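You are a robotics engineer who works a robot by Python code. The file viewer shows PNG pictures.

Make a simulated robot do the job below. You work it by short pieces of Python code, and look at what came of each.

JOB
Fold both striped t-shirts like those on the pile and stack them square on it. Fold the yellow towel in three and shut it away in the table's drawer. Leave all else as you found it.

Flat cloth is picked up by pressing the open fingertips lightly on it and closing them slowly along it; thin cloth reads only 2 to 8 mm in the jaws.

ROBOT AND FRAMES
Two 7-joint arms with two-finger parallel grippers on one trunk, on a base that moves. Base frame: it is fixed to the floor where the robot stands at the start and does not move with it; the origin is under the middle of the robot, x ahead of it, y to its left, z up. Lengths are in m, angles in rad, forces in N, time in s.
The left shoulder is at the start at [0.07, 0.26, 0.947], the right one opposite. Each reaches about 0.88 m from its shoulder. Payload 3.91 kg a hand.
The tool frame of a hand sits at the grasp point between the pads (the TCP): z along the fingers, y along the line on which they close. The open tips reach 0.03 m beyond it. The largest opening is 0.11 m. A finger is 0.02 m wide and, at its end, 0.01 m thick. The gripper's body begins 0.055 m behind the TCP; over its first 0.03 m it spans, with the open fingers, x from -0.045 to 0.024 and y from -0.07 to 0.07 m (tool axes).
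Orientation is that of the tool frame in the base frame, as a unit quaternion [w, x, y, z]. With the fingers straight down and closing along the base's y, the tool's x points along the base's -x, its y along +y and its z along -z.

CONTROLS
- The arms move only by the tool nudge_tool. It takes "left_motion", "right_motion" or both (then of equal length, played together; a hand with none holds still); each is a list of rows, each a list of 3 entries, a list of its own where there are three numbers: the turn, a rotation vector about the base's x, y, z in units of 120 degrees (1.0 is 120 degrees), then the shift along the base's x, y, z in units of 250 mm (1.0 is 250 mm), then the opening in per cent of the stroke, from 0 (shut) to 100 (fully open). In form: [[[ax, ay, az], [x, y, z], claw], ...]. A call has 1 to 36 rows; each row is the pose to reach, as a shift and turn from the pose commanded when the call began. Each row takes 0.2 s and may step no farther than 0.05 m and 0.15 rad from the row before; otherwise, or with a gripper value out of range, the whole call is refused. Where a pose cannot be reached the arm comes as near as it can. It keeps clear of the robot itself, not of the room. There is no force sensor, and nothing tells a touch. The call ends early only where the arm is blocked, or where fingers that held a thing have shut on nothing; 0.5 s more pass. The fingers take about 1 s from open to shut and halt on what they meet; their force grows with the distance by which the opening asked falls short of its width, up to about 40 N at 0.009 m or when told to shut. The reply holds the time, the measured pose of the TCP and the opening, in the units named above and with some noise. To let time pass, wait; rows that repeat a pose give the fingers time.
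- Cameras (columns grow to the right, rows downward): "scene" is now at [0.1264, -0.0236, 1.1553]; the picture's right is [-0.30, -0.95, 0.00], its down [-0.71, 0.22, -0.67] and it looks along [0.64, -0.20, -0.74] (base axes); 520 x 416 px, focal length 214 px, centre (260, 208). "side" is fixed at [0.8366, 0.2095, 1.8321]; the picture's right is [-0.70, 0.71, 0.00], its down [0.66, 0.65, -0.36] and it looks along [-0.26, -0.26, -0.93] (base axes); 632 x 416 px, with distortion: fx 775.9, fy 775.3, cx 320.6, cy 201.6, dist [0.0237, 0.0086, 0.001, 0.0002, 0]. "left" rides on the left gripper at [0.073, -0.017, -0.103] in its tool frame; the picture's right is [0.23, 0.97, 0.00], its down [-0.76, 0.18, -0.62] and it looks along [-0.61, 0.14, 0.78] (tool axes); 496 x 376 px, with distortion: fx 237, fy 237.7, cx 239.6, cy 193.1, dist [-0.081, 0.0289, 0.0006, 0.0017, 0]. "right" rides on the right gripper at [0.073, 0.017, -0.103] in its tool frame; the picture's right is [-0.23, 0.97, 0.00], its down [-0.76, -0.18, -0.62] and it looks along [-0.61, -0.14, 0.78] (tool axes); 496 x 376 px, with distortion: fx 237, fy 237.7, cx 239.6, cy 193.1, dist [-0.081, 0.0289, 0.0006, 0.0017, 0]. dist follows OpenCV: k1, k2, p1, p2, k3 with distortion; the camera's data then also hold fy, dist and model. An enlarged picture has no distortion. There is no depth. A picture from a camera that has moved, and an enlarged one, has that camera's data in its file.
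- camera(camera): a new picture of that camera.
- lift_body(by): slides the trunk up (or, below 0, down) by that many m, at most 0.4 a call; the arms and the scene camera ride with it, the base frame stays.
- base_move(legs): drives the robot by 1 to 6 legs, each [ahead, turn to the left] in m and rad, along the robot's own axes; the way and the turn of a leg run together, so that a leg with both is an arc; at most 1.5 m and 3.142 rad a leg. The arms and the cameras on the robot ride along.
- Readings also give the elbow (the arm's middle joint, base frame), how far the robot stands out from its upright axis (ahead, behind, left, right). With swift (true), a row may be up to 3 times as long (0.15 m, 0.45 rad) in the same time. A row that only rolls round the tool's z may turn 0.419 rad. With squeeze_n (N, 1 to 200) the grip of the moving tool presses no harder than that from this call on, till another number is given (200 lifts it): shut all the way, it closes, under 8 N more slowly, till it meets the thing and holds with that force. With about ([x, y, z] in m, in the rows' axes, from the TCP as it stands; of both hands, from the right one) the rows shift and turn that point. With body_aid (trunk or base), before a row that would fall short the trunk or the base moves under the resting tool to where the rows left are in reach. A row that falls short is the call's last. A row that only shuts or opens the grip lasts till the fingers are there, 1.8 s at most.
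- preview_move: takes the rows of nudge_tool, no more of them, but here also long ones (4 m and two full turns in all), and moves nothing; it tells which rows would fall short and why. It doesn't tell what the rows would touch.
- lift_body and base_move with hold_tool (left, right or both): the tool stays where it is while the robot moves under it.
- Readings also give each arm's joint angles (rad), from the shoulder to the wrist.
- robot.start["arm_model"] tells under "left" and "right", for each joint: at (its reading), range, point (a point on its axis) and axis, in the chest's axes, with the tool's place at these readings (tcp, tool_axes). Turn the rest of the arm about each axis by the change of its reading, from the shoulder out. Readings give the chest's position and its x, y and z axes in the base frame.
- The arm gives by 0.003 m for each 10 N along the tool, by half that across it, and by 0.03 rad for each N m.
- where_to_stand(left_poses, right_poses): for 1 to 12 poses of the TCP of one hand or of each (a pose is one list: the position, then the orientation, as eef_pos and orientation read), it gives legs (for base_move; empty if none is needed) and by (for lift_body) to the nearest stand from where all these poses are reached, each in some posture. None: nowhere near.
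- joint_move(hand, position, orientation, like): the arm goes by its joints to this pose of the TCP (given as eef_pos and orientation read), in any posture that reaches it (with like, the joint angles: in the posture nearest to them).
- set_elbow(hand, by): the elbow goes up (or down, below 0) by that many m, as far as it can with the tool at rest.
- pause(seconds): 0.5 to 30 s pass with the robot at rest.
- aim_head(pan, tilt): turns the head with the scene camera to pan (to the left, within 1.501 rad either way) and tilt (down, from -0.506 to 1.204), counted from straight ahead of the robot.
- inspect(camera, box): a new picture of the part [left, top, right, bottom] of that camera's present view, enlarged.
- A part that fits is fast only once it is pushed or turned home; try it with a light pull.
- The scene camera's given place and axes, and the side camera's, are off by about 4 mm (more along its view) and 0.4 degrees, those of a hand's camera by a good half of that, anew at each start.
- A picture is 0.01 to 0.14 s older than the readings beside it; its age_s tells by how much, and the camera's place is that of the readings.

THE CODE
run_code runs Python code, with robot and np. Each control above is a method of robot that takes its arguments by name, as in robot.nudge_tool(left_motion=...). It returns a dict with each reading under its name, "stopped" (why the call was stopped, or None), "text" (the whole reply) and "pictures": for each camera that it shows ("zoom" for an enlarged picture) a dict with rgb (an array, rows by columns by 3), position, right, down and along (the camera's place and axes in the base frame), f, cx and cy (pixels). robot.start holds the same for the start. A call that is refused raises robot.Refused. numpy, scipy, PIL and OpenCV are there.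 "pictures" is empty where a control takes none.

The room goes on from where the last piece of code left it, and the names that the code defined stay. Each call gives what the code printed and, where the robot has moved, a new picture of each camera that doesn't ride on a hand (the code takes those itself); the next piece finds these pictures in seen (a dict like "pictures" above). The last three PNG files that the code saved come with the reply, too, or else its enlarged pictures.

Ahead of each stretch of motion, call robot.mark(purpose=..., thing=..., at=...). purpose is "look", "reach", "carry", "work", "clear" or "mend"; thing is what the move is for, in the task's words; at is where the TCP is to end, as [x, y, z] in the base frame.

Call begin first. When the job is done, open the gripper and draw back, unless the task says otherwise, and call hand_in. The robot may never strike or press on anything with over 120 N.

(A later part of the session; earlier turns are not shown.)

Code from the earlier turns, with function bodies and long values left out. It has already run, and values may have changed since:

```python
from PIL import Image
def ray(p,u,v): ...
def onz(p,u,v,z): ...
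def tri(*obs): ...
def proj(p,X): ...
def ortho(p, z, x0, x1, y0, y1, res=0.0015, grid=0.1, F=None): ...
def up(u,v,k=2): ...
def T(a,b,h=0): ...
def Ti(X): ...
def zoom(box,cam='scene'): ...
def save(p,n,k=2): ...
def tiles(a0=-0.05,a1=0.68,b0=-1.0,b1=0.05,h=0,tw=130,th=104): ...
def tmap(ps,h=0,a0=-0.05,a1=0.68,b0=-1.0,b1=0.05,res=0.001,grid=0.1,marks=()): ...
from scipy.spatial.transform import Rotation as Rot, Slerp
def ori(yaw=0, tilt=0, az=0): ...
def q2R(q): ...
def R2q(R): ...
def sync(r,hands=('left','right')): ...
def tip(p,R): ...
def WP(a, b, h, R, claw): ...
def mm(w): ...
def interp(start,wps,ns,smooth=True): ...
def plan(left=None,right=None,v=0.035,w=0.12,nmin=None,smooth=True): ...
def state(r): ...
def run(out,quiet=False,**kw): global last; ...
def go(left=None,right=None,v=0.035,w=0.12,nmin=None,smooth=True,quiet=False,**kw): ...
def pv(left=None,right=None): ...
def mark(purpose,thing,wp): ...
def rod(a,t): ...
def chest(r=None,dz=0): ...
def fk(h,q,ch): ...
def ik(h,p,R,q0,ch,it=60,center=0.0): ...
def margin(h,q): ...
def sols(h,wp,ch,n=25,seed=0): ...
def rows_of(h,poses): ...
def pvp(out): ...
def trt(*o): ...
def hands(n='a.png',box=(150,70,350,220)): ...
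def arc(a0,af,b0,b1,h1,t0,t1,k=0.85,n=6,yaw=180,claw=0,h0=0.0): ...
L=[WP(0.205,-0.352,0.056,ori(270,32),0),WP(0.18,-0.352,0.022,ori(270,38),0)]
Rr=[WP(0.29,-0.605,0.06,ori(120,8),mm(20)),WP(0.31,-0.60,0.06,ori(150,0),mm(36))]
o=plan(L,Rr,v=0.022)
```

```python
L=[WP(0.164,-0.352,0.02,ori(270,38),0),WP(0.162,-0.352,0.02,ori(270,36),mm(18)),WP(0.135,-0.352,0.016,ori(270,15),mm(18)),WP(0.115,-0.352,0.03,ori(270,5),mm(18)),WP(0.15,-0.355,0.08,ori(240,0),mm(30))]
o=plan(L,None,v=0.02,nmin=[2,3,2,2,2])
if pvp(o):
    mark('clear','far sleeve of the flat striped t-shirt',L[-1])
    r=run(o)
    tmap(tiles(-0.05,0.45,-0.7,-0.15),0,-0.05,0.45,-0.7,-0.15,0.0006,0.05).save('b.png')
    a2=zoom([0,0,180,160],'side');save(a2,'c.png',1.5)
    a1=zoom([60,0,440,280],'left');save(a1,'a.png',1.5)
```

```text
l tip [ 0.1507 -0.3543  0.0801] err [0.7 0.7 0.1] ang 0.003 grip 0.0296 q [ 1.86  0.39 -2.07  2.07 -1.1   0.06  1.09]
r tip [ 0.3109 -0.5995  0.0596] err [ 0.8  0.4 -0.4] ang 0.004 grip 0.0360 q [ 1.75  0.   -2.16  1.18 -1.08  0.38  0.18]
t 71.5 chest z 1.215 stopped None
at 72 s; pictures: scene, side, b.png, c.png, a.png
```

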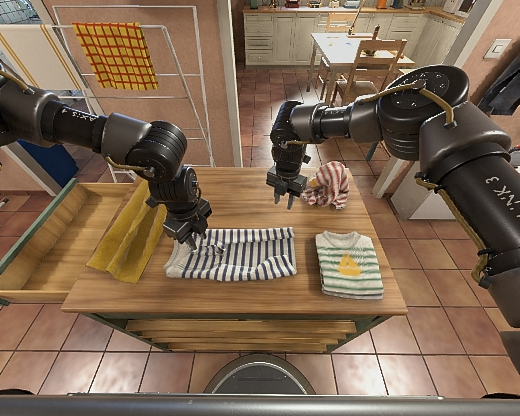

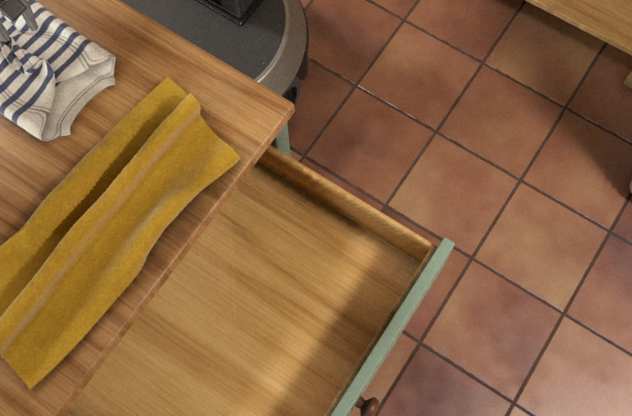

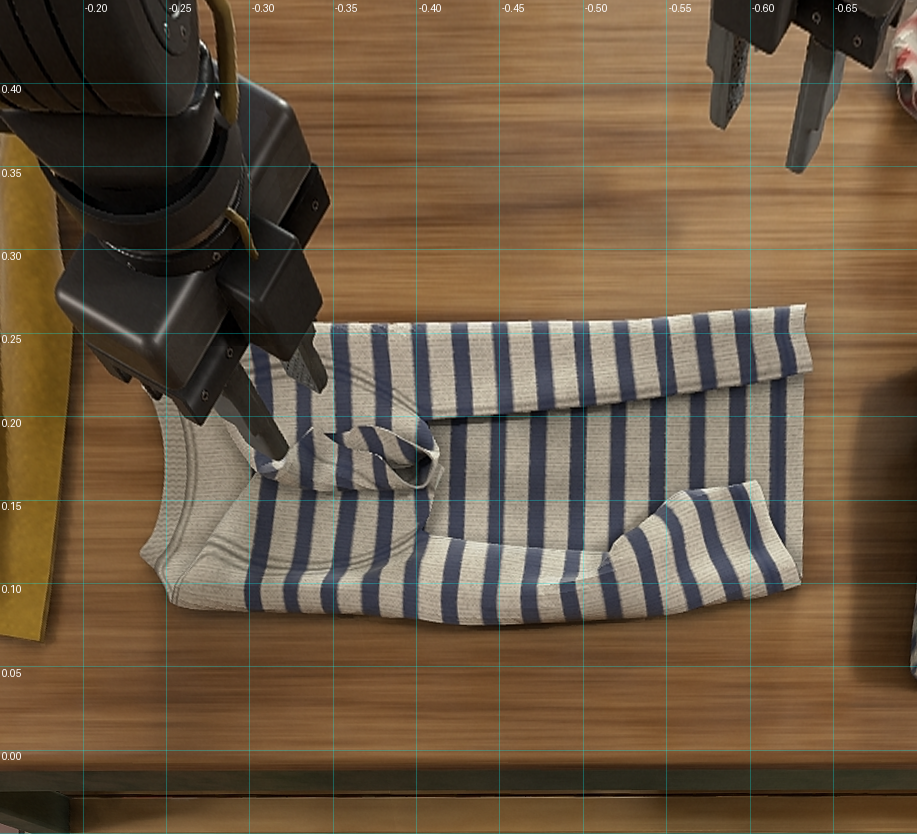

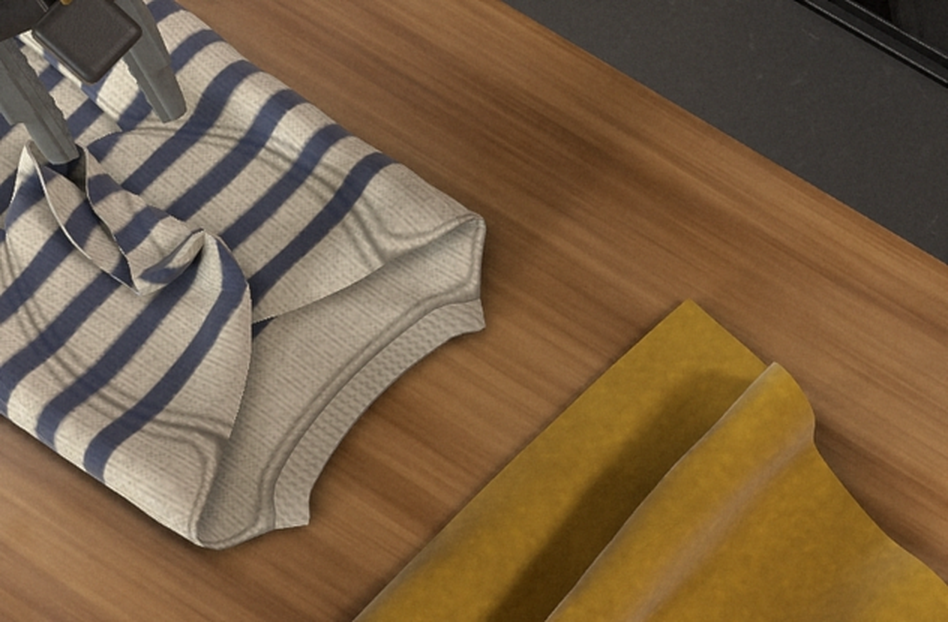

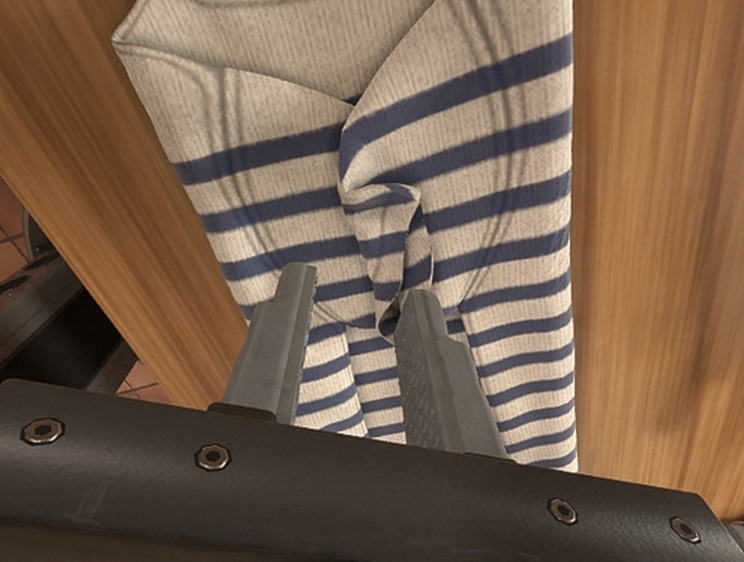

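```python
OLh=ori(180,-10);ORh=ori(180,10)
L=[WP(0.205,-0.362,0.05,ori(190,0),mm(37)),WP(0.212,-0.362,0.011,ori(180,0),mm(37)),WP(0.16,-0.362,0.011,ori(180,0),mm(37)),WP(0.112,-0.36,0.013,ori(180,0),mm(37)),WP(0.11,-0.38,0.07,ori(180,0),mm(40))]
Rr=[WP(0.27,-0.61,0.065,ori(160,2),mm(40)),WP(0.23,-0.615,0.065,ori(168,4),mm(40)),WP(0.19,-0.615,0.065,ori(174,6),mm(40)),WP(0.15,-0.61,0.06,ori(180,8),mm(40)),WP(0.124,-0.595,0.045,ORh,mm(40))]
o=plan(L,Rr,v=[0.035,0.018,0.017,0.017,0.03])
if pvp(o):
    mark('work','smooth the far sleeve',L[-2])
    r=run(o)
    tmap(tiles(-0.05,0.45,-0.7,-0.15),0,-0.05,0.45,-0.7,-0.15,0.0006,0.05).save('b.png')
    a2=zoom([0,0,180,160],'side');save(a2,'c.png',1.5)
    zs0=hands('a.png',(60,0,440,280))
```

```text
l tip [ 0.1102 -0.3799  0.0702] err [0.1 0.  0.2] ang 0.005 grip 0.0388 q [ 1.85  0.31 -2.07  2.18 -1.09 -0.01  0.22]
r tip [ 0.1243 -0.5954  0.0446] err [ 0.2 -0.4 -0.4] ang 0.003 grip 0.0391 q [ 1.83  0.04 -2.13  2.12 -1.05 -0.21  0.44]
t 76.2 chest z 1.215 stopped None
at 76 s; pictures: scene, side, b.png, c.png, a.png
```

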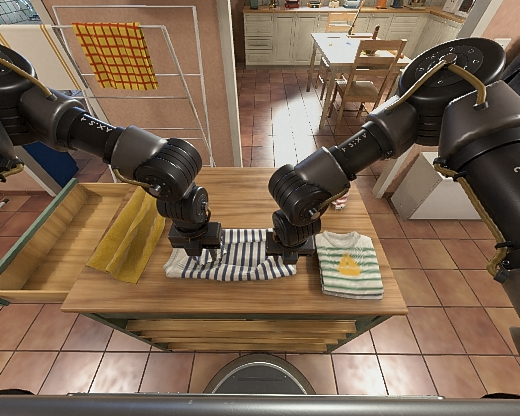

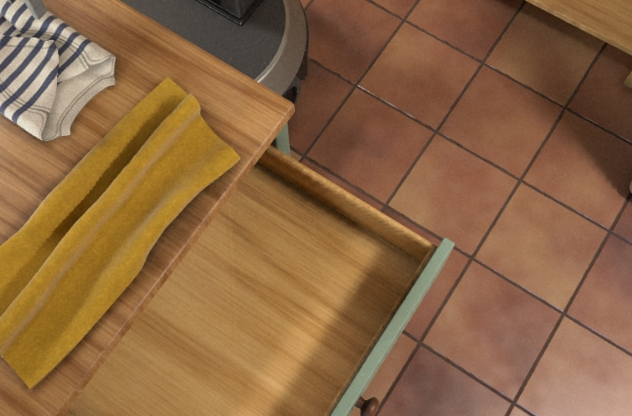

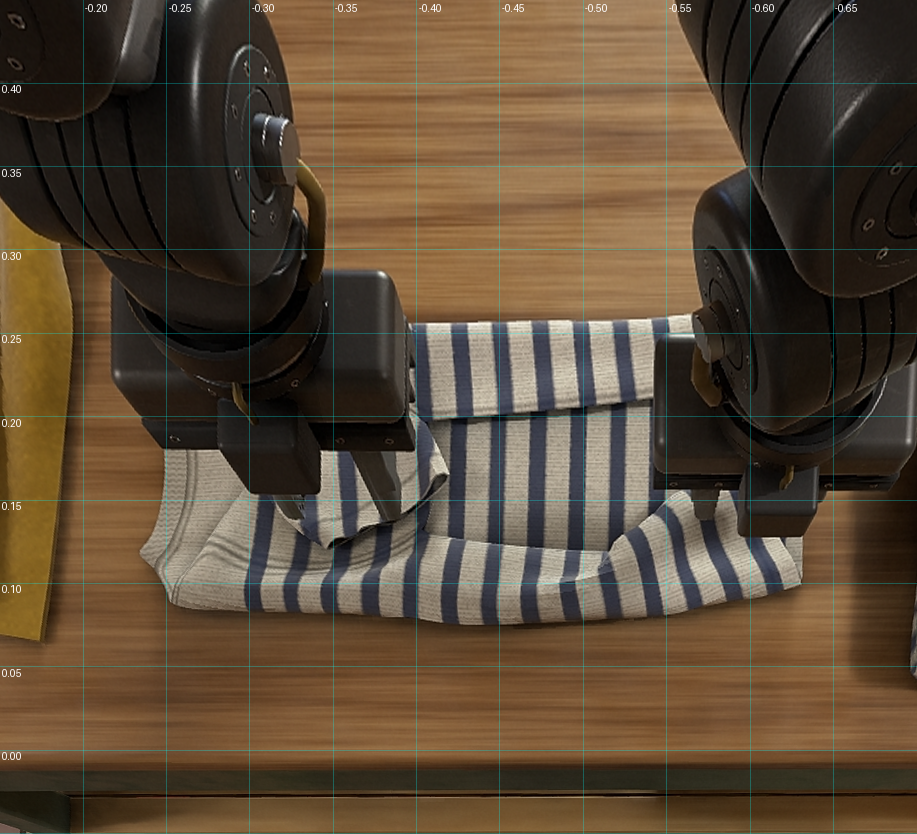

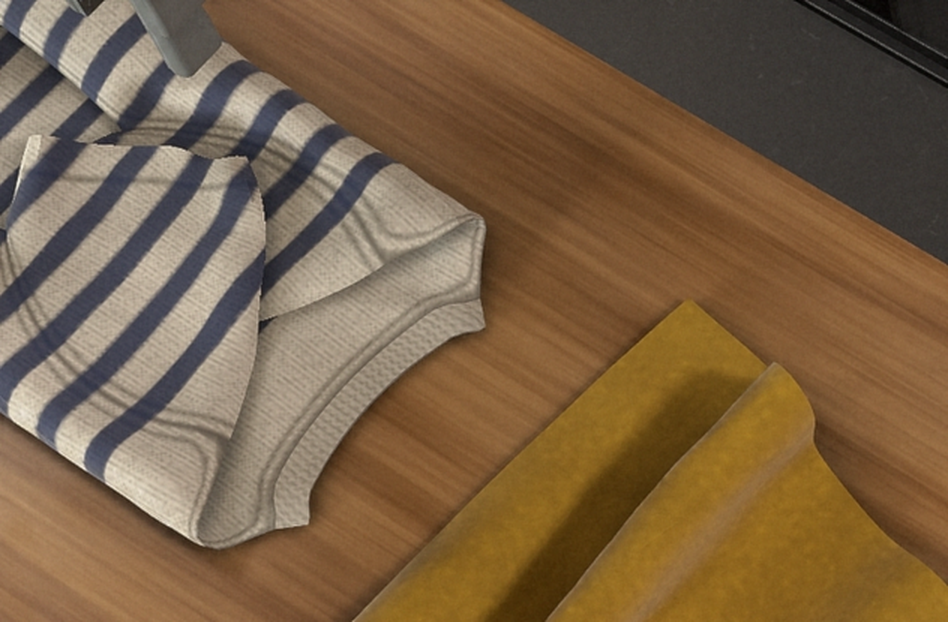

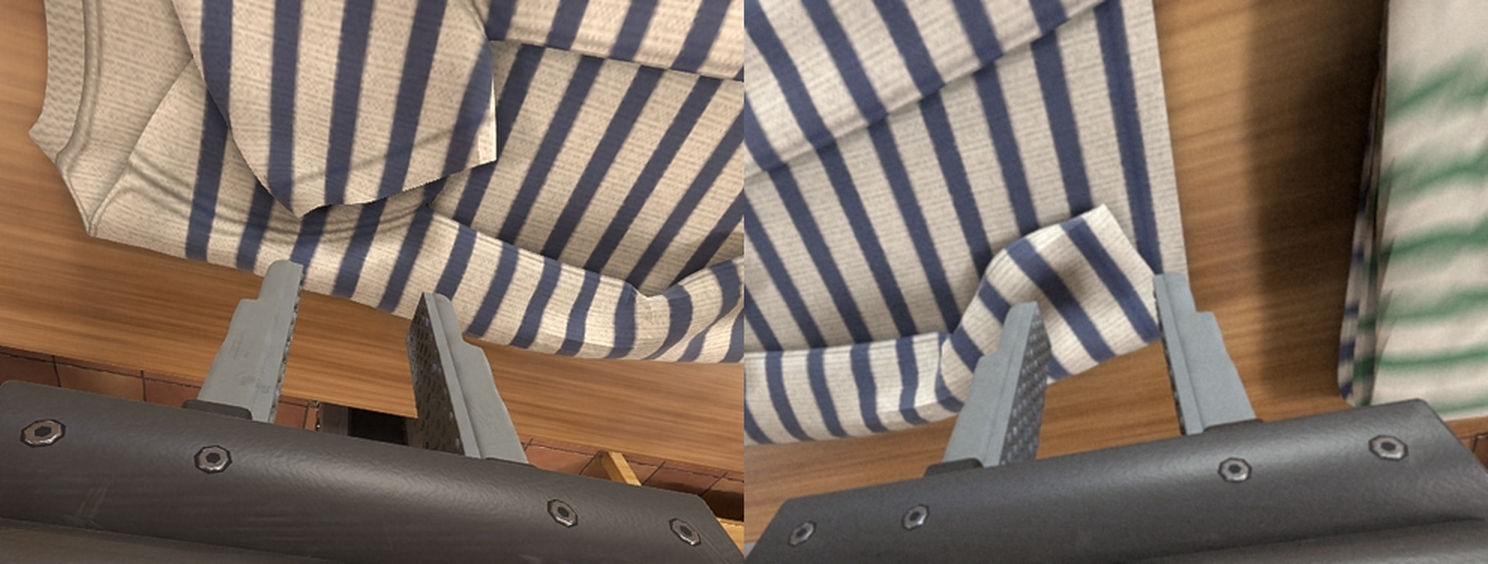

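```python
OLh=ori(180,-12);ORh=ori(180,12)
L=[WP(0.23,-0.47,0.075,ori(180,-8),mm(40)),WP(0.247,-0.594,0.04,OLh,mm(40)),WP(0.247,-0.594,-0.0015,OLh,mm(40))]
Rr=[WP(0.121,-0.594,0.043,ORh,mm(40)),WP(0.119,-0.594,0.04,ORh,mm(40)),WP(0.119,-0.594,-0.0015,ORh,mm(40))]
o=plan(L,Rr,v=[0.04,0.035,0.012])
if pvp(o):
    mark('reach','hem of the flat striped t-shirt',L[-1])
    r=run(o)
    zs0=hands('a.png')
```

```text
12 left hand would fall short: row 8, 9, 10, 11, 12 (row 8: joint 2 at its end (1 is at the shoulder); short by 0.006 m and 0.0 rad; the last pose is in reach with the trunk moved by -0.1 m; with body_aid the robot looks for a place from which the rows are in reach)
at 76 s; pictures: scene, side
```

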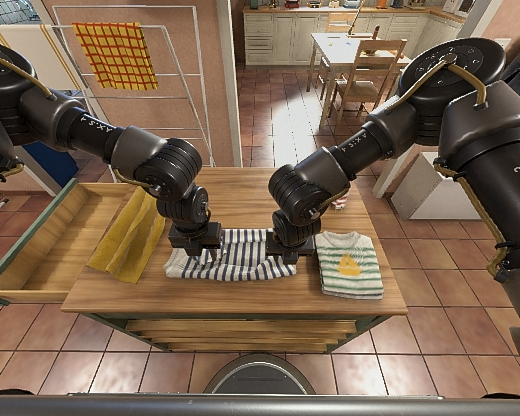

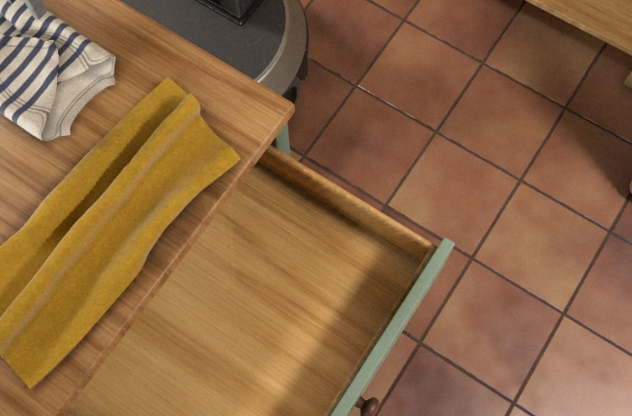

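```python
def chest2(dz=0,dh=0,fwd=0):
    p,R=chest();R2=Rot.from_euler('z',np.radians(dh)).as_matrix()@R;return p+[0,0,dz]+R2[:,0]*fwd,R2
QN={'left':[1.7,0.2,-2.05,1.5,-1.15,0.1,0],'right':[1.7,0.1,-2.05,1.5,-1.15,0.1,0]}
def feas(h,wps,ch,q=None):
    q=QN[h] if q is None else q;o=[]
    for w in wps:
        q,e=ik(h,w[0],w[1],q,ch,it=80,center=0.3);mg=margin(h,q)
        o.append('X%.3f'%e if e>1e-3 else 'j%d:%.2f(q7 %.1f)'%(mg.argmin()+1,mg.min(),q[6]))
    return ' '.join(o)
for dz in (0,-0.06,-0.12):
  for dh in (0,-10,-25):
    ch=chest2(dz,dh)
    print(dz,dh,'L hem',feas('left',[WP(0.247,-0.594,0,ori(180,t),0) for t in (-12,-6,0)],ch),'| pile',feas('left',[WP(0.03,-0.715,0.04,ori(270,t,az),0) for t,az in ((20,-45),(30,-25),(40,-20))],ch))
    print('      R end',feas('right',[WP(0.119,-0.29,0.02,ori(180,t,az),0) for t,az in ((12,0),(18,0),(20,30))],ch),'| pile',feas('right',[WP(0.03,-0.83,0.04,ori(270,t,az),0) for t,az in ((20,45),(30,25),(40,20))],ch))
```

```text
0 0 L hem X0.015 j2:0.02(q7 -0.3) j2:0.09(q7 -0.2) | pile X0.010 X0.048 X0.073
      R end X0.066 X0.069 X0.030 | pile X0.014 X0.037 X0.041
0 -10 L hem j2:0.29(q7 -0.2) j2:0.33(q7 -0.1) j5:0.35(q7 -0.0) | pile j2:0.02(q7 2.4) X0.031 X0.067
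      R end X0.114 X0.118 X0.116 | pile j4:0.05(q7 -2.0) X0.009 X0.017
0 -25 L hem j5:0.38(q7 0.0) j5:0.38(q7 0.1) j5:0.37(q7 0.2) | pile j2:0.15(q7 2.8) X0.011 X0.055
      R end X0.189 X0.186 X0.218 | pile j4:0.28(q7 -2.1) j4:0.15(q7 -2.1) j4:0.10(q7 -2.5)
-0.06 0 L hem X0.003 j2:0.05(q7 -0.2) j2:0.11(q7 -0.1) | pile X0.014 X0.052 X0.080
      R end X0.067 X0.072 X0.034 | pile X0.038 X0.069 X0.077
-0.06 -10 L hem j2:0.31(q7 -0.1) j2:0.35(q7 -0.0) j5:0.36(q7 0.0) | pile j2:0.03(q7 2.5) X0.030 X0.066
      R end X0.118 X0.119 X0.114 | pile X0.004 X0.037 X0.051
-0.06 -25 L hem j5:0.37(q7 0.1) j5:0.37(q7 0.2) j5:0.37(q7 0.2) | pile j2:0.17(q7 2.8) X0.009 X0.049
      R end X0.233 X0.191 X0.160 | pile j4:0.21(q7 -2.0) j4:0.06(q7 -1.9) j4:0.00(q7 -2.2)
-0.12 0 L hem j2:0.00(q7 -0.1) j2:0.06(q7 -0.2) j2:0.12(q7 -0.1) | pile X0.015 X0.048 X0.076
      R end X0.067 X0.071 X0.048 | pile X0.050 X0.087 X0.102
-0.12 -10 L hem j2:0.32(q7 -0.1) j2:0.35(q7 -0.0) j5:0.37(q7 0.1) | pile j2:0.07(q7 2.5) X0.021 X0.057
      R end X0.151 X0.144 X0.131 | pile X0.014 X0.052 X0.074
-0.12 -25 L hem j5:0.37(q7 0.1) j5:0.37(q7 0.2) j5:0.37(q7 0.3) | pile j7:0.17(q7 2.8) X0.005 X0.037
      R end X0.200 X0.198 X0.236 | pile j4:0.17(q7 -1.9) j4:0.01(q7 -1.8) X0.016
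at 76 s; pictures: none, as the robot has not moved
```

```python
OLh=ori(180,-4);ORh=ori(180,18)
L=[WP(0.23,-0.47,0.075,ori(180,-4),mm(40)),WP(0.246,-0.592,0.04,OLh,mm(40)),WP(0.246,-0.592,-0.0025,OLh,mm(40))]
Rr=[WP(0.122,-0.594,0.043,ORh,mm(40)),WP(0.121,-0.592,0.04,ORh,mm(40)),WP(0.121,-0.592,-0.0005,ORh,mm(40))]
o=plan(L,Rr,v=[0.04,0.035,0.012])
if pvp(o):
    mark('reach','hem of the flat striped t-shirt',L[-1])
    r=run(o)
    zs0=hands('a.png')
```

```text
l tip [ 0.2465 -0.5921 -0.0005] err [0.5 0.  2. ] ang 0.004 grip 0.0384 q [ 1.61 -0.35 -2.21  0.92 -1.05  0.48 -0.22]
r tip [ 0.1213 -0.592   0.0018] err [0.2 0.  2.3] ang 0.003 grip 0.0391 q [ 1.72 -0.06 -2.21  2.13 -1.1  -0.47  0.57]
t 79.2 chest z 1.215 stopped None
at 79 s; pictures: scene, side, a.png
```

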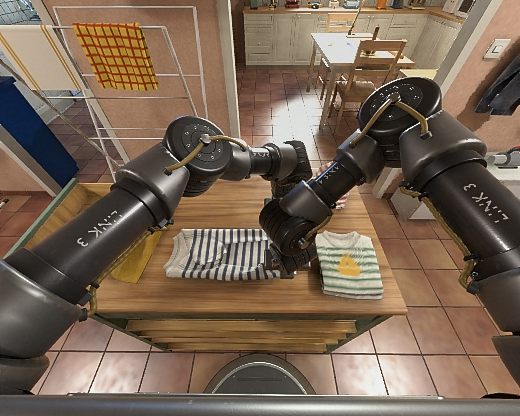

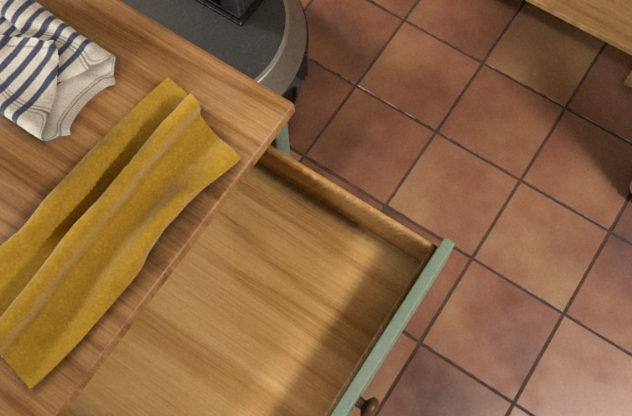

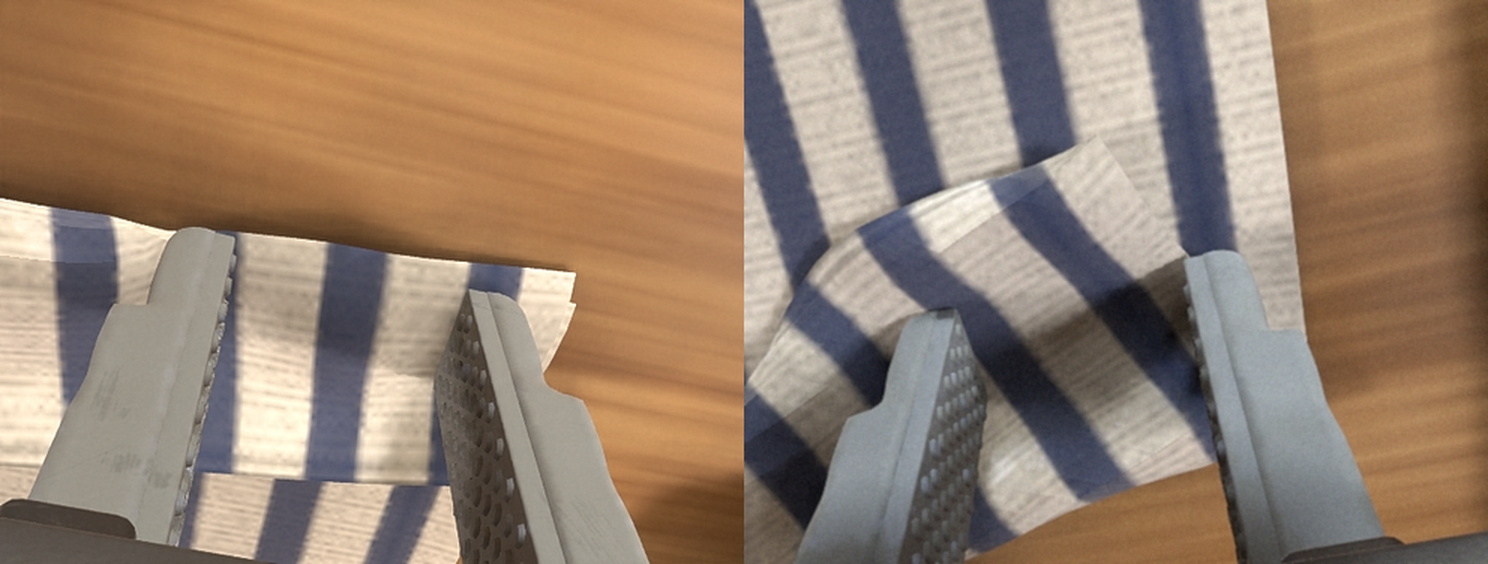

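```python
L=[WP(0.246,-0.579,-0.0025,OLh,0)]*2;Rr=[WP(0.121,-0.579,-0.0005,ORh,0)]*2
r=go(L,Rr,nmin=[10,2],smooth=False)
if min(r['left_grip_width'],r['right_grip_width'])>0.0025:
    L=[WP(0.245,-0.565,0.05,OLh,0)];Rr=[WP(0.119,-0.565,0.05,ORh,0)]
    mark('work','fold the striped t-shirt in half',L[-1])
    r=go(L,Rr,v=0.015)
zs0=hands('a.png',(80,20,420,280))
save(zoom([220,200,330,300]),'b.png')
```

```text
l tip [ 0.2461 -0.5802 -0.0003] err [ 0.1 -1.2  2.2] ang 0.001 grip 0.0041 q [ 1.62 -0.31 -2.2   0.97 -1.06  0.45 -0.21]
r tip [ 0.1211 -0.5798  0.0017] err [-0.  -0.7  2.2] ang 0.006 grip 0.0037 q [ 1.72 -0.09 -2.2   2.1  -1.11 -0.45  0.58]
t 81.8 chest z 1.215 stopped None
l tip [ 0.245  -0.5649  0.0502] err [0.  0.1 0.2] ang 0.002 grip 0.0037 q [ 1.72 -0.24 -2.12  1.11 -1.11  0.45 -0.18]
r tip [ 0.119  -0.5648  0.0503] err [-0.1  0.3  0.3] ang 0.006 grip 0.0034 q [ 1.84 -0.12 -2.12  2.15 -1.13 -0.33  0.65]
t 83.1 chest z 1.215 stopped None
at 84 s; pictures: scene, side, a.png, b.png
```

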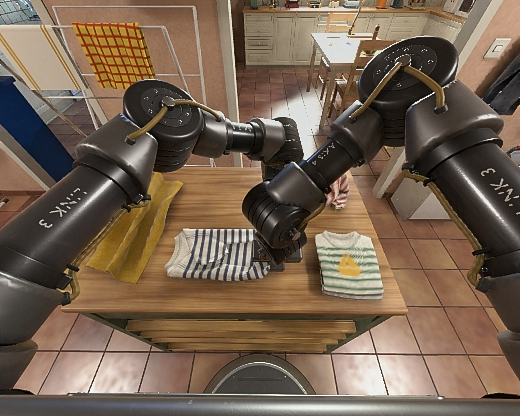

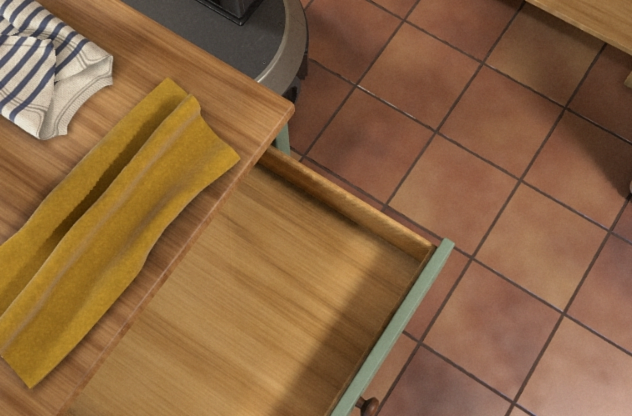

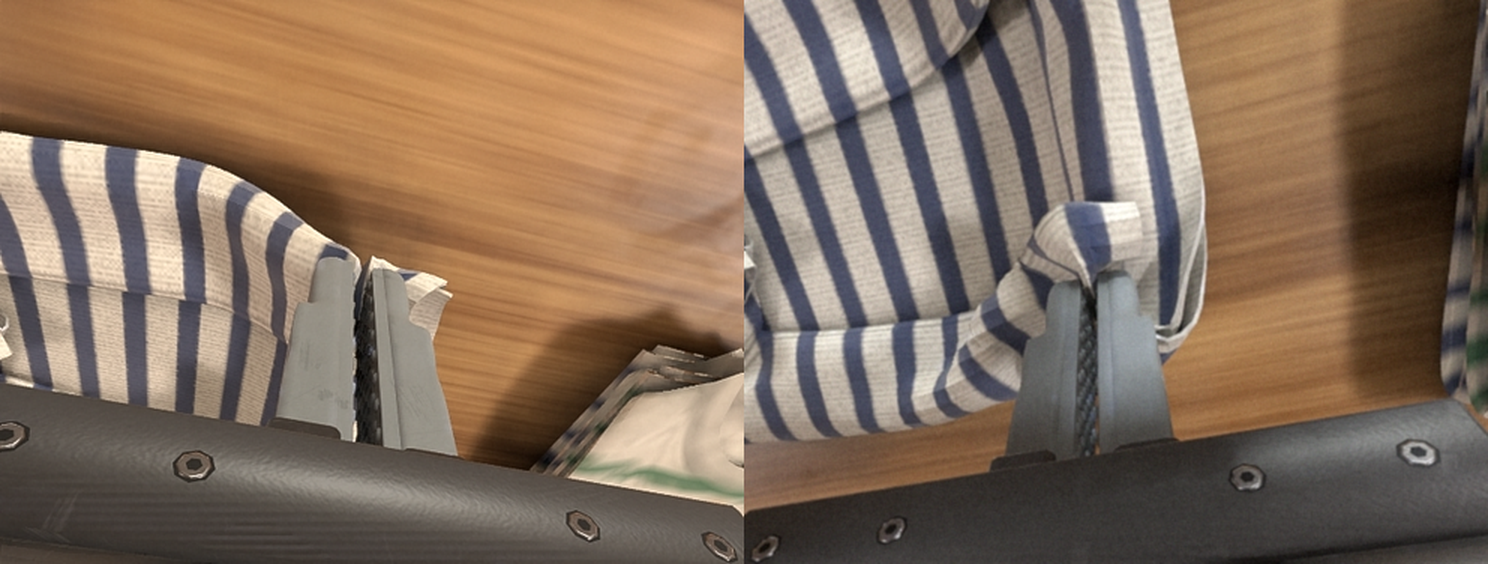

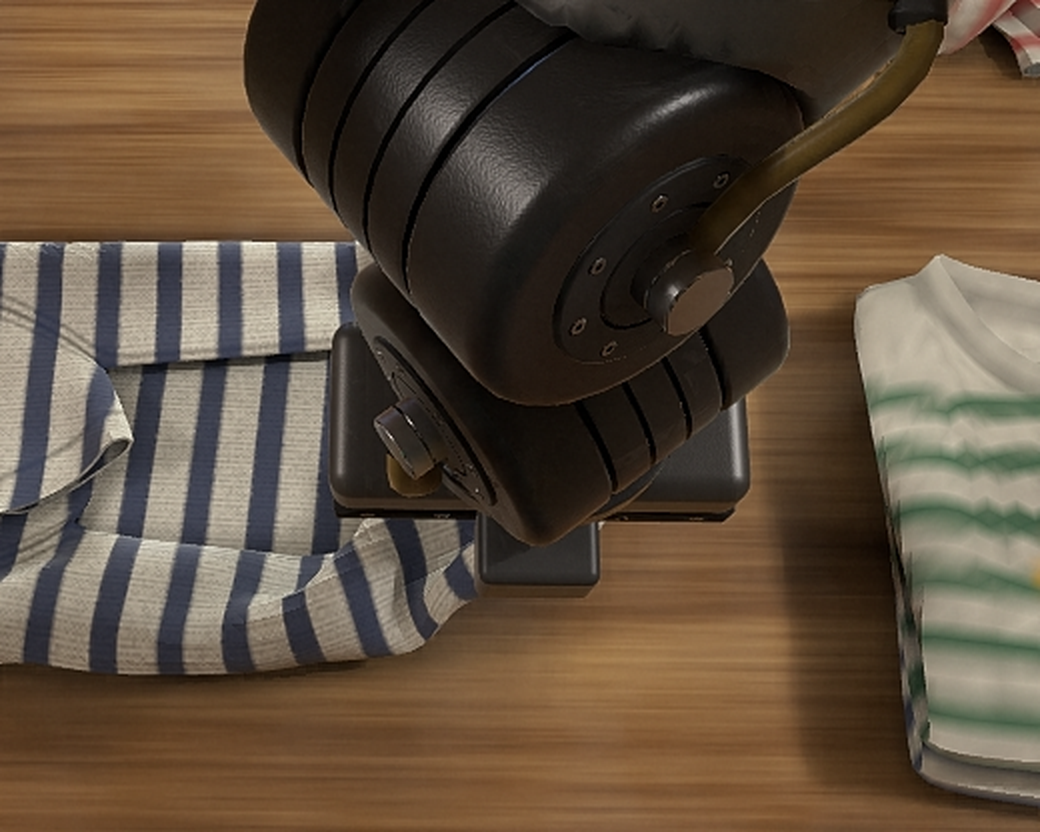

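```python
for dh in (0,8,14,20):
    ch=chest2(0,dh)
    print(dh,'L',feas('left',[WP(0.243,-0.46,0.125,OLh,0),WP(0.24,-0.40,0.12,OLh,0),WP(0.24,-0.305,0.02,ori(180,15,-110),0),WP(0.23,-0.24,0.02,OLh,0)],ch))
    print('   R',feas('right',[WP(0.112,-0.46,0.125,ORh,0),WP(0.11,-0.40,0.12,ORh,0),WP(0.11,-0.305,0.02,ORh,0),WP(0.11,-0.305,0.02,ori(180,22,35),0),WP(0.11,-0.24,0.02,ori(180,28,50),0)],ch))
```

```text
0 L j5:0.37(q7 -0.1) j5:0.37(q7 -0.2) j5:0.44(q7 -0.6) j5:0.33(q7 -0.5)
   R j2:0.09(q7 0.7) j2:0.00(q7 0.5) X0.061 X0.011 X0.050
8 L j2:0.24(q7 -0.3) j5:0.36(q7 -0.3) j5:0.45(q7 -0.6) j5:0.34(q7 -0.6)
   R j2:0.19(q7 0.8) j2:0.07(q7 0.7) X0.026 j2:0.03(q7 0.5) j2:0.03(q7 0.2)
14 L j2:0.08(q7 -0.4) j2:0.23(q7 -0.4) j5:0.44(q7 -0.7) j5:0.34(q7 -0.7)
   R j2:0.26(q7 0.9) j2:0.15(q7 0.9) j2:0.00(q7 0.5) j2:0.11(q7 0.6) j2:0.11(q7 0.4)
20 L X0.018 j2:0.06(q7 -0.5) j2:0.37(q7 -0.8) j5:0.33(q7 -0.8)
   R j4:0.23(q7 1.0) j2:0.22(q7 1.0) j2:0.04(q7 0.7) j2:0.19(q7 0.8) j2:0.20(q7 0.6)
at 84 s; pictures: none, as the robot has not moved
```

```python
L=[WP(0.245,-0.525,0.10,OLh,0),WP(0.243,-0.445,0.128,OLh,0)];Rr=[WP(0.114,-0.525,0.10,ORh,0),WP(0.108,-0.445,0.128,ORh,0)]
o=plan(L,Rr,v=0.025)
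assert pvp(o)
mark('work','fold the striped t-shirt in half',WP(0.24,-0.305,0.025,OLh,0))
r=run(o)
r=robot.base_move(legs=[[0,np.radians(14)]],hold_tool='both');last=r;print(state(r));sync(r)
zs0=hands('a.png',(0,0,496,376))
L=[WP(0.241,-0.375,0.11,ori(180,8,-120),0),WP(0.239,-0.325,0.068,ori(180,12,-110),0),WP(0.238,-0.306,0.028,ori(180,14,-105),0)]
Rr=[WP(0.107,-0.375,0.11,ori(180,19,5),0),WP(0.106,-0.325,0.068,ori(180,20,12),0),WP(0.106,-0.306,0.028,ori(180,20,15),0)]
o=plan(L,Rr,v=0.025)
if pvp(o):
    r=run(o)
    zs0=hands('b.png',(0,0,496,376))
    a2=zoom([0,0,180,160],'side');save(a2,'c.png',1.5)
```

```text
l tip [ 0.2434 -0.4445  0.1277] err [ 0.5  0.5 -0.3] ang 0.003 grip 0.0037 q [ 1.88  0.11 -2.02  1.49 -1.2   0.4  -0.2 ]
r tip [ 0.1082 -0.4442  0.1275] err [ 0.1  0.8 -0.5] ang 0.005 grip 0.0034 q [ 2.01 -0.34 -1.91  1.91 -1.18 -0.01  0.66]
t 87.6 chest z 1.216 stopped None
l tip [ 0.2435 -0.4453  0.1272] err [ 0.5 -0.3 -0.8] ang 0.002 grip 0.0037 q [ 1.86 -0.28 -2.08  1.09 -1.2   0.58 -0.44]
r tip [ 0.109  -0.4458  0.128 ] err [ 1.  -0.8 -0. ] ang 0.004 grip 0.0034 q [ 2.01 -0.15 -1.96  2.14 -1.22 -0.05  0.92]
t 90.8 chest z 1.216 stopped None
l tip [ 0.2381 -0.3062  0.0275] err [ 0.2 -0.3 -0.5] ang 0.006 grip 0.0037 q [ 1.66  0.17 -2.08  1.29 -0.96  0.41 -0.63]
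r tip [ 0.106  -0.3056  0.0276] err [ 0.   0.5 -0.4] ang 0.003 grip 0.0034 q [ 1.68 -0.41 -2.01  1.57 -1.23 -0.22  0.68]
t 94.1 chest z 1.216 stopped None
at 94 s; pictures: scene, side, a.png, b.png, c.png
```

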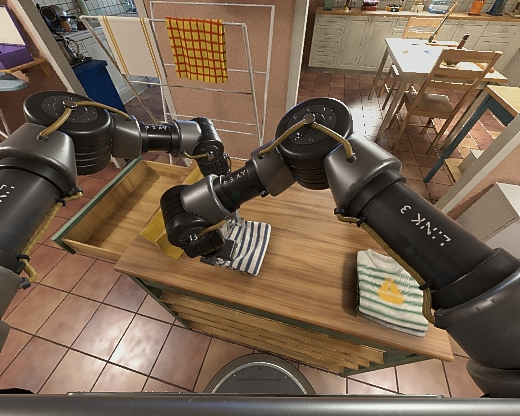

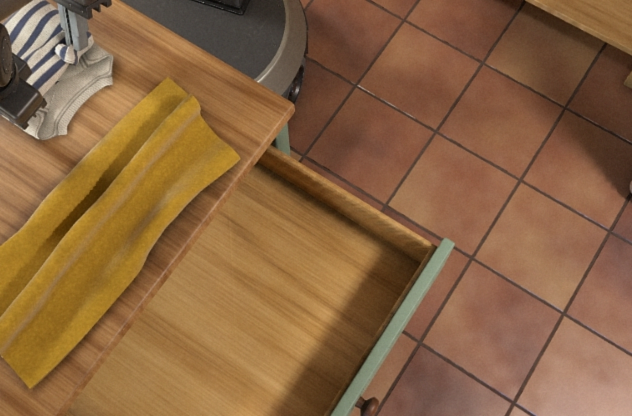

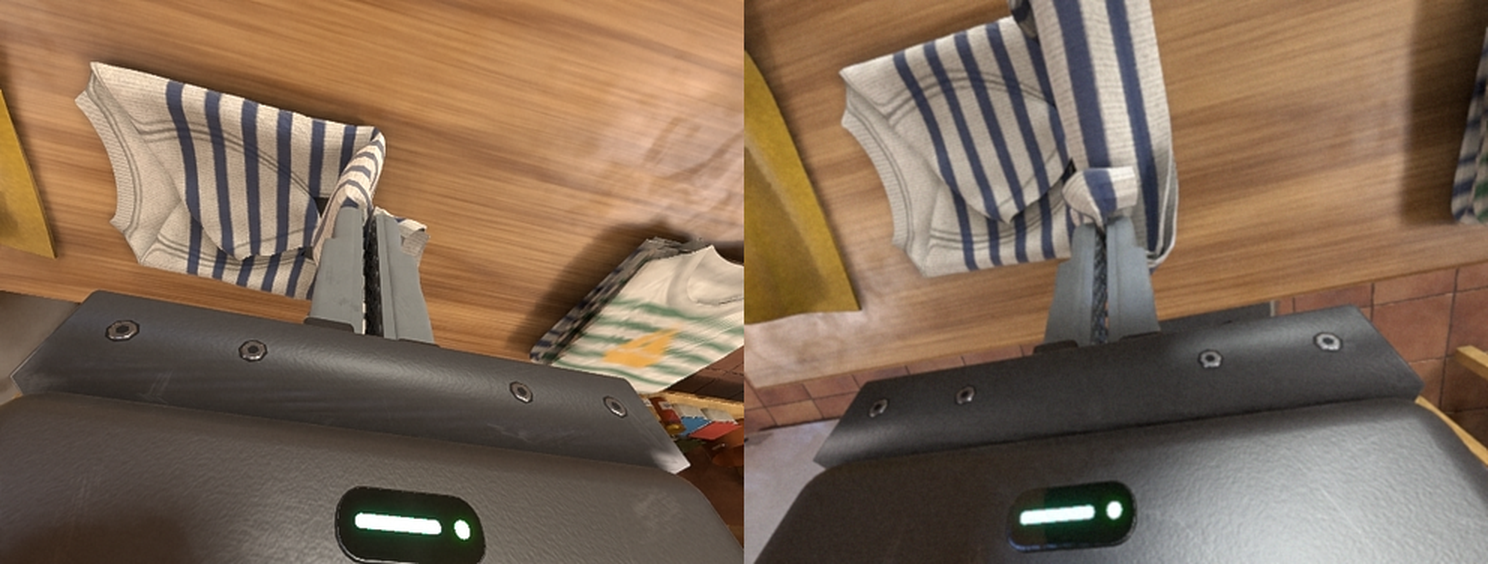

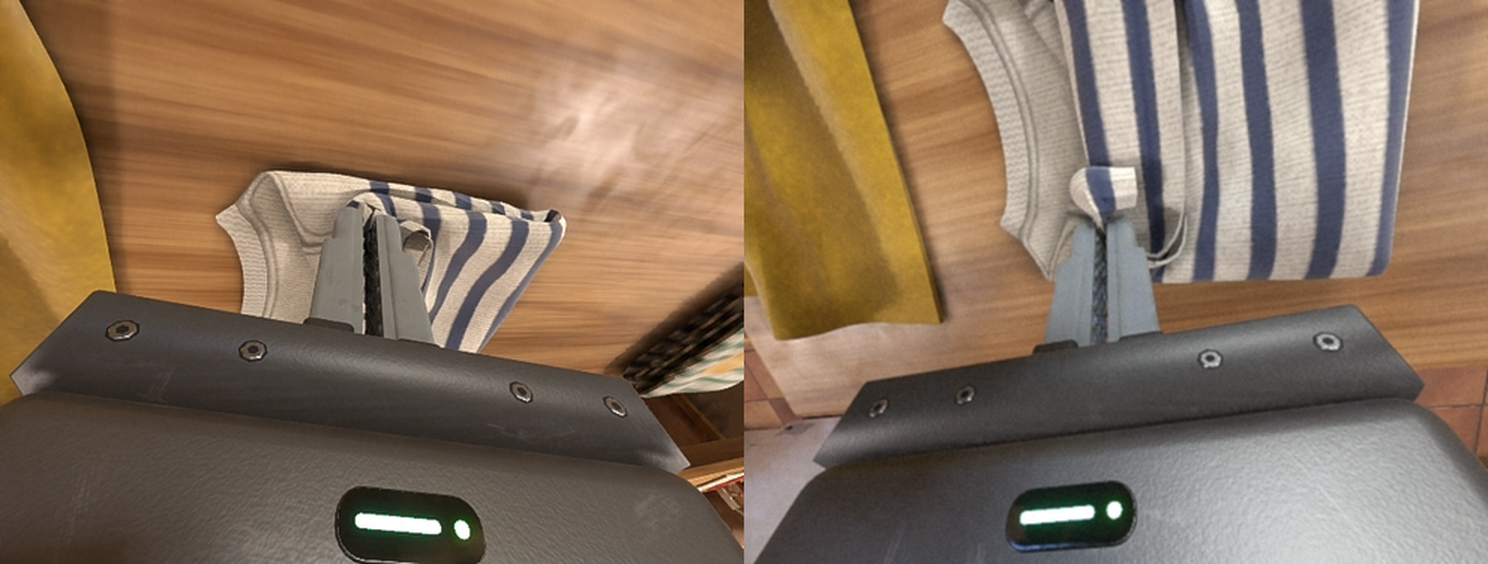

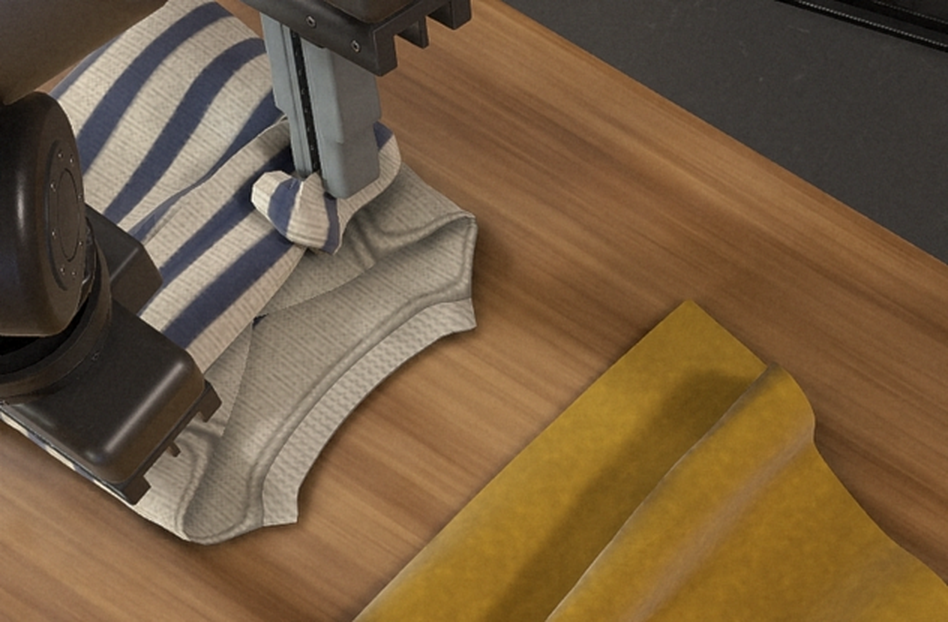

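```python
a1=zoom([195,195,295,285])
Image.fromarray(np.hstack([np.array(tmap(p,0.006,0.02,0.32,-0.5,-0.2,0.0007,0.05)) for p in (zs0[0],zs0[1],a1)])).save('a.png')
save(a1,'b.png')
```

```text
at 94 s; pictures: a.png, b.png
```

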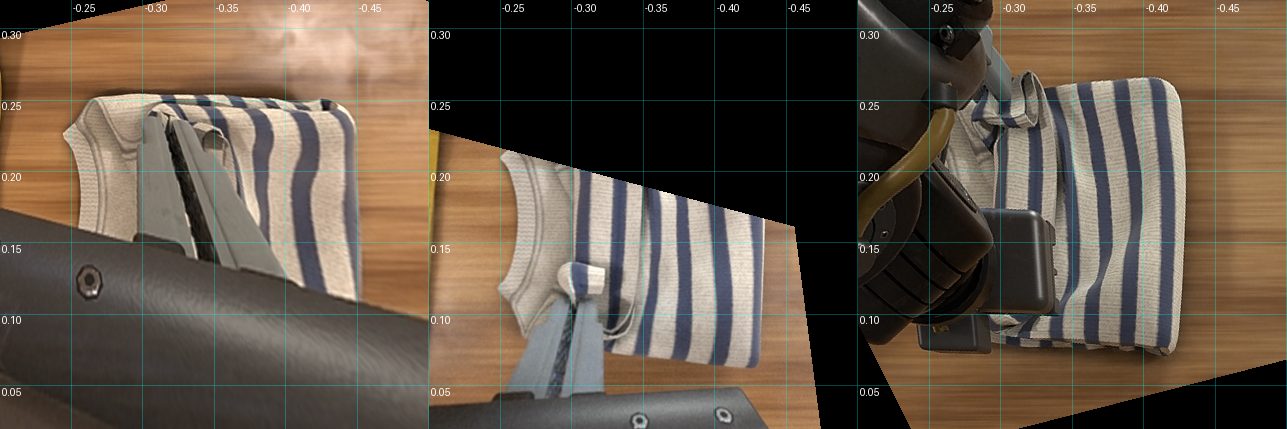

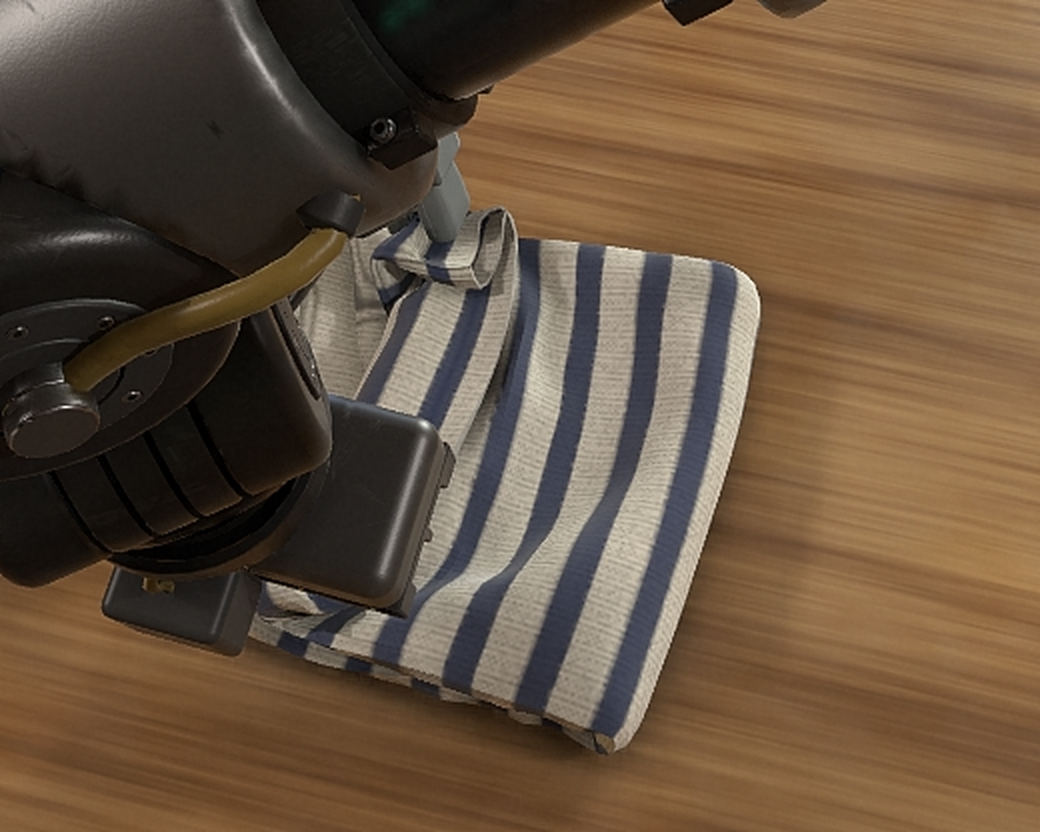

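```python
L=[WP(0.238,-0.306,0.028,ori(180,14,-105),mm(22)),WP(0.236,-0.31,0.065,ori(185,8,-105),mm(26)),WP(0.215,-0.34,0.085,ori(215,0),mm(60)),WP(0.172,-0.365,0.07,ori(270,0),mm(95))]
Rr=[WP(0.106,-0.306,0.028,ori(180,20,15),mm(22)),WP(0.10,-0.32,0.065,ori(180,20,15),mm(26)),WP(0.09,-0.48,0.10,ori(180,18,0),mm(40)),WP(0.10,-0.62,0.10,ori(180,15,0),mm(50))]
o=plan(L,Rr,v=0.035,nmin=[3,2,4,4])
if pvp(o):
    mark('clear','hem of the striped t-shirt',L[-1])
    r=run(o)
    a1=zoom([195,195,295,285]);save(a1,'b.png')
    a2=zoom([0,0,180,160],'side');save(a2,'c.png',1.5)
    zs0=hands('a.png',(0,0,496,376))
```

```text
18 right hand would fall short: row 16, 17, 18 (row 16: joint 3, 4 at its end (1 is at the shoulder); short by 0.017 m and 0.0 rad; the last pose is in reach with the trunk moved by 0.05 m; with body_aid the robot looks for a place from which the rows are in reach)
at 94 s; pictures: scene, side
```

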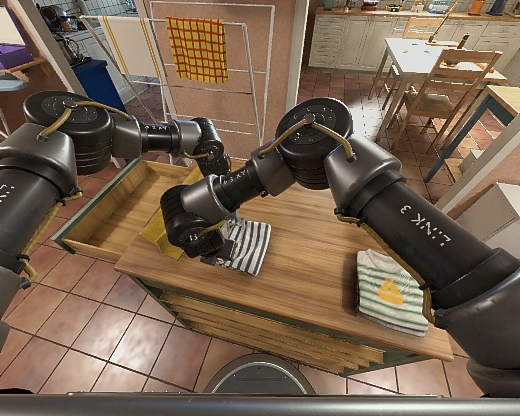

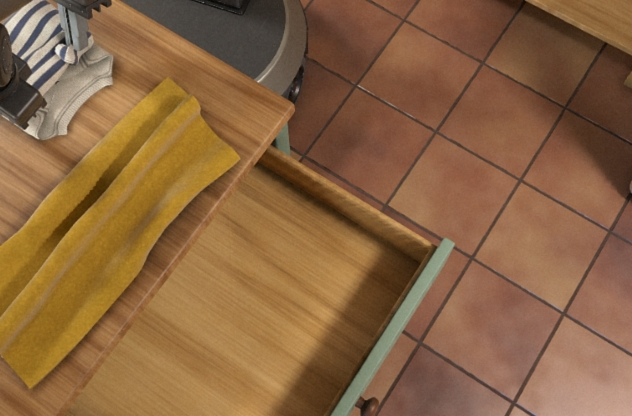

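```python
Rr=[WP(0.106,-0.306,0.028,ori(180,20,15),mm(22)),WP(0.10,-0.32,0.065,ori(180,20,15),mm(26)),WP(0.10,-0.48,0.09,ori(180,14,0),mm(40)),WP(0.12,-0.60,0.08,ori(180,5,0),mm(50))]
o=plan(L,Rr,v=0.035,nmin=[3,2,4,4])
if pvp(o):
    mark('clear','hem of the striped t-shirt',L[-1])
    r=run(o)
    a1=zoom([195,195,295,285]);save(a1,'b.png')
    a2=zoom([0,0,180,160],'side');save(a2,'c.png',1.5)
    zs0=hands('a.png',(0,0,496,376))
```

```text
l tip [ 0.172  -0.3647  0.0696] err [-0.   0.3 -0.4] ang 0.000 grip 0.0952 q [ 1.74  0.08 -1.93  1.66 -1.21  0.14  1.33]
r tip [ 0.1196 -0.6005  0.0797] err [-0.3 -0.7 -0.3] ang 0.007 grip 0.0507 q [ 1.87  0.36 -2.06  2.37 -1.15 -0.14  0.61]
t 99.2 chest z 1.215 stopped None
at 99 s; pictures: scene, side, b.png, c.png, a.png
```

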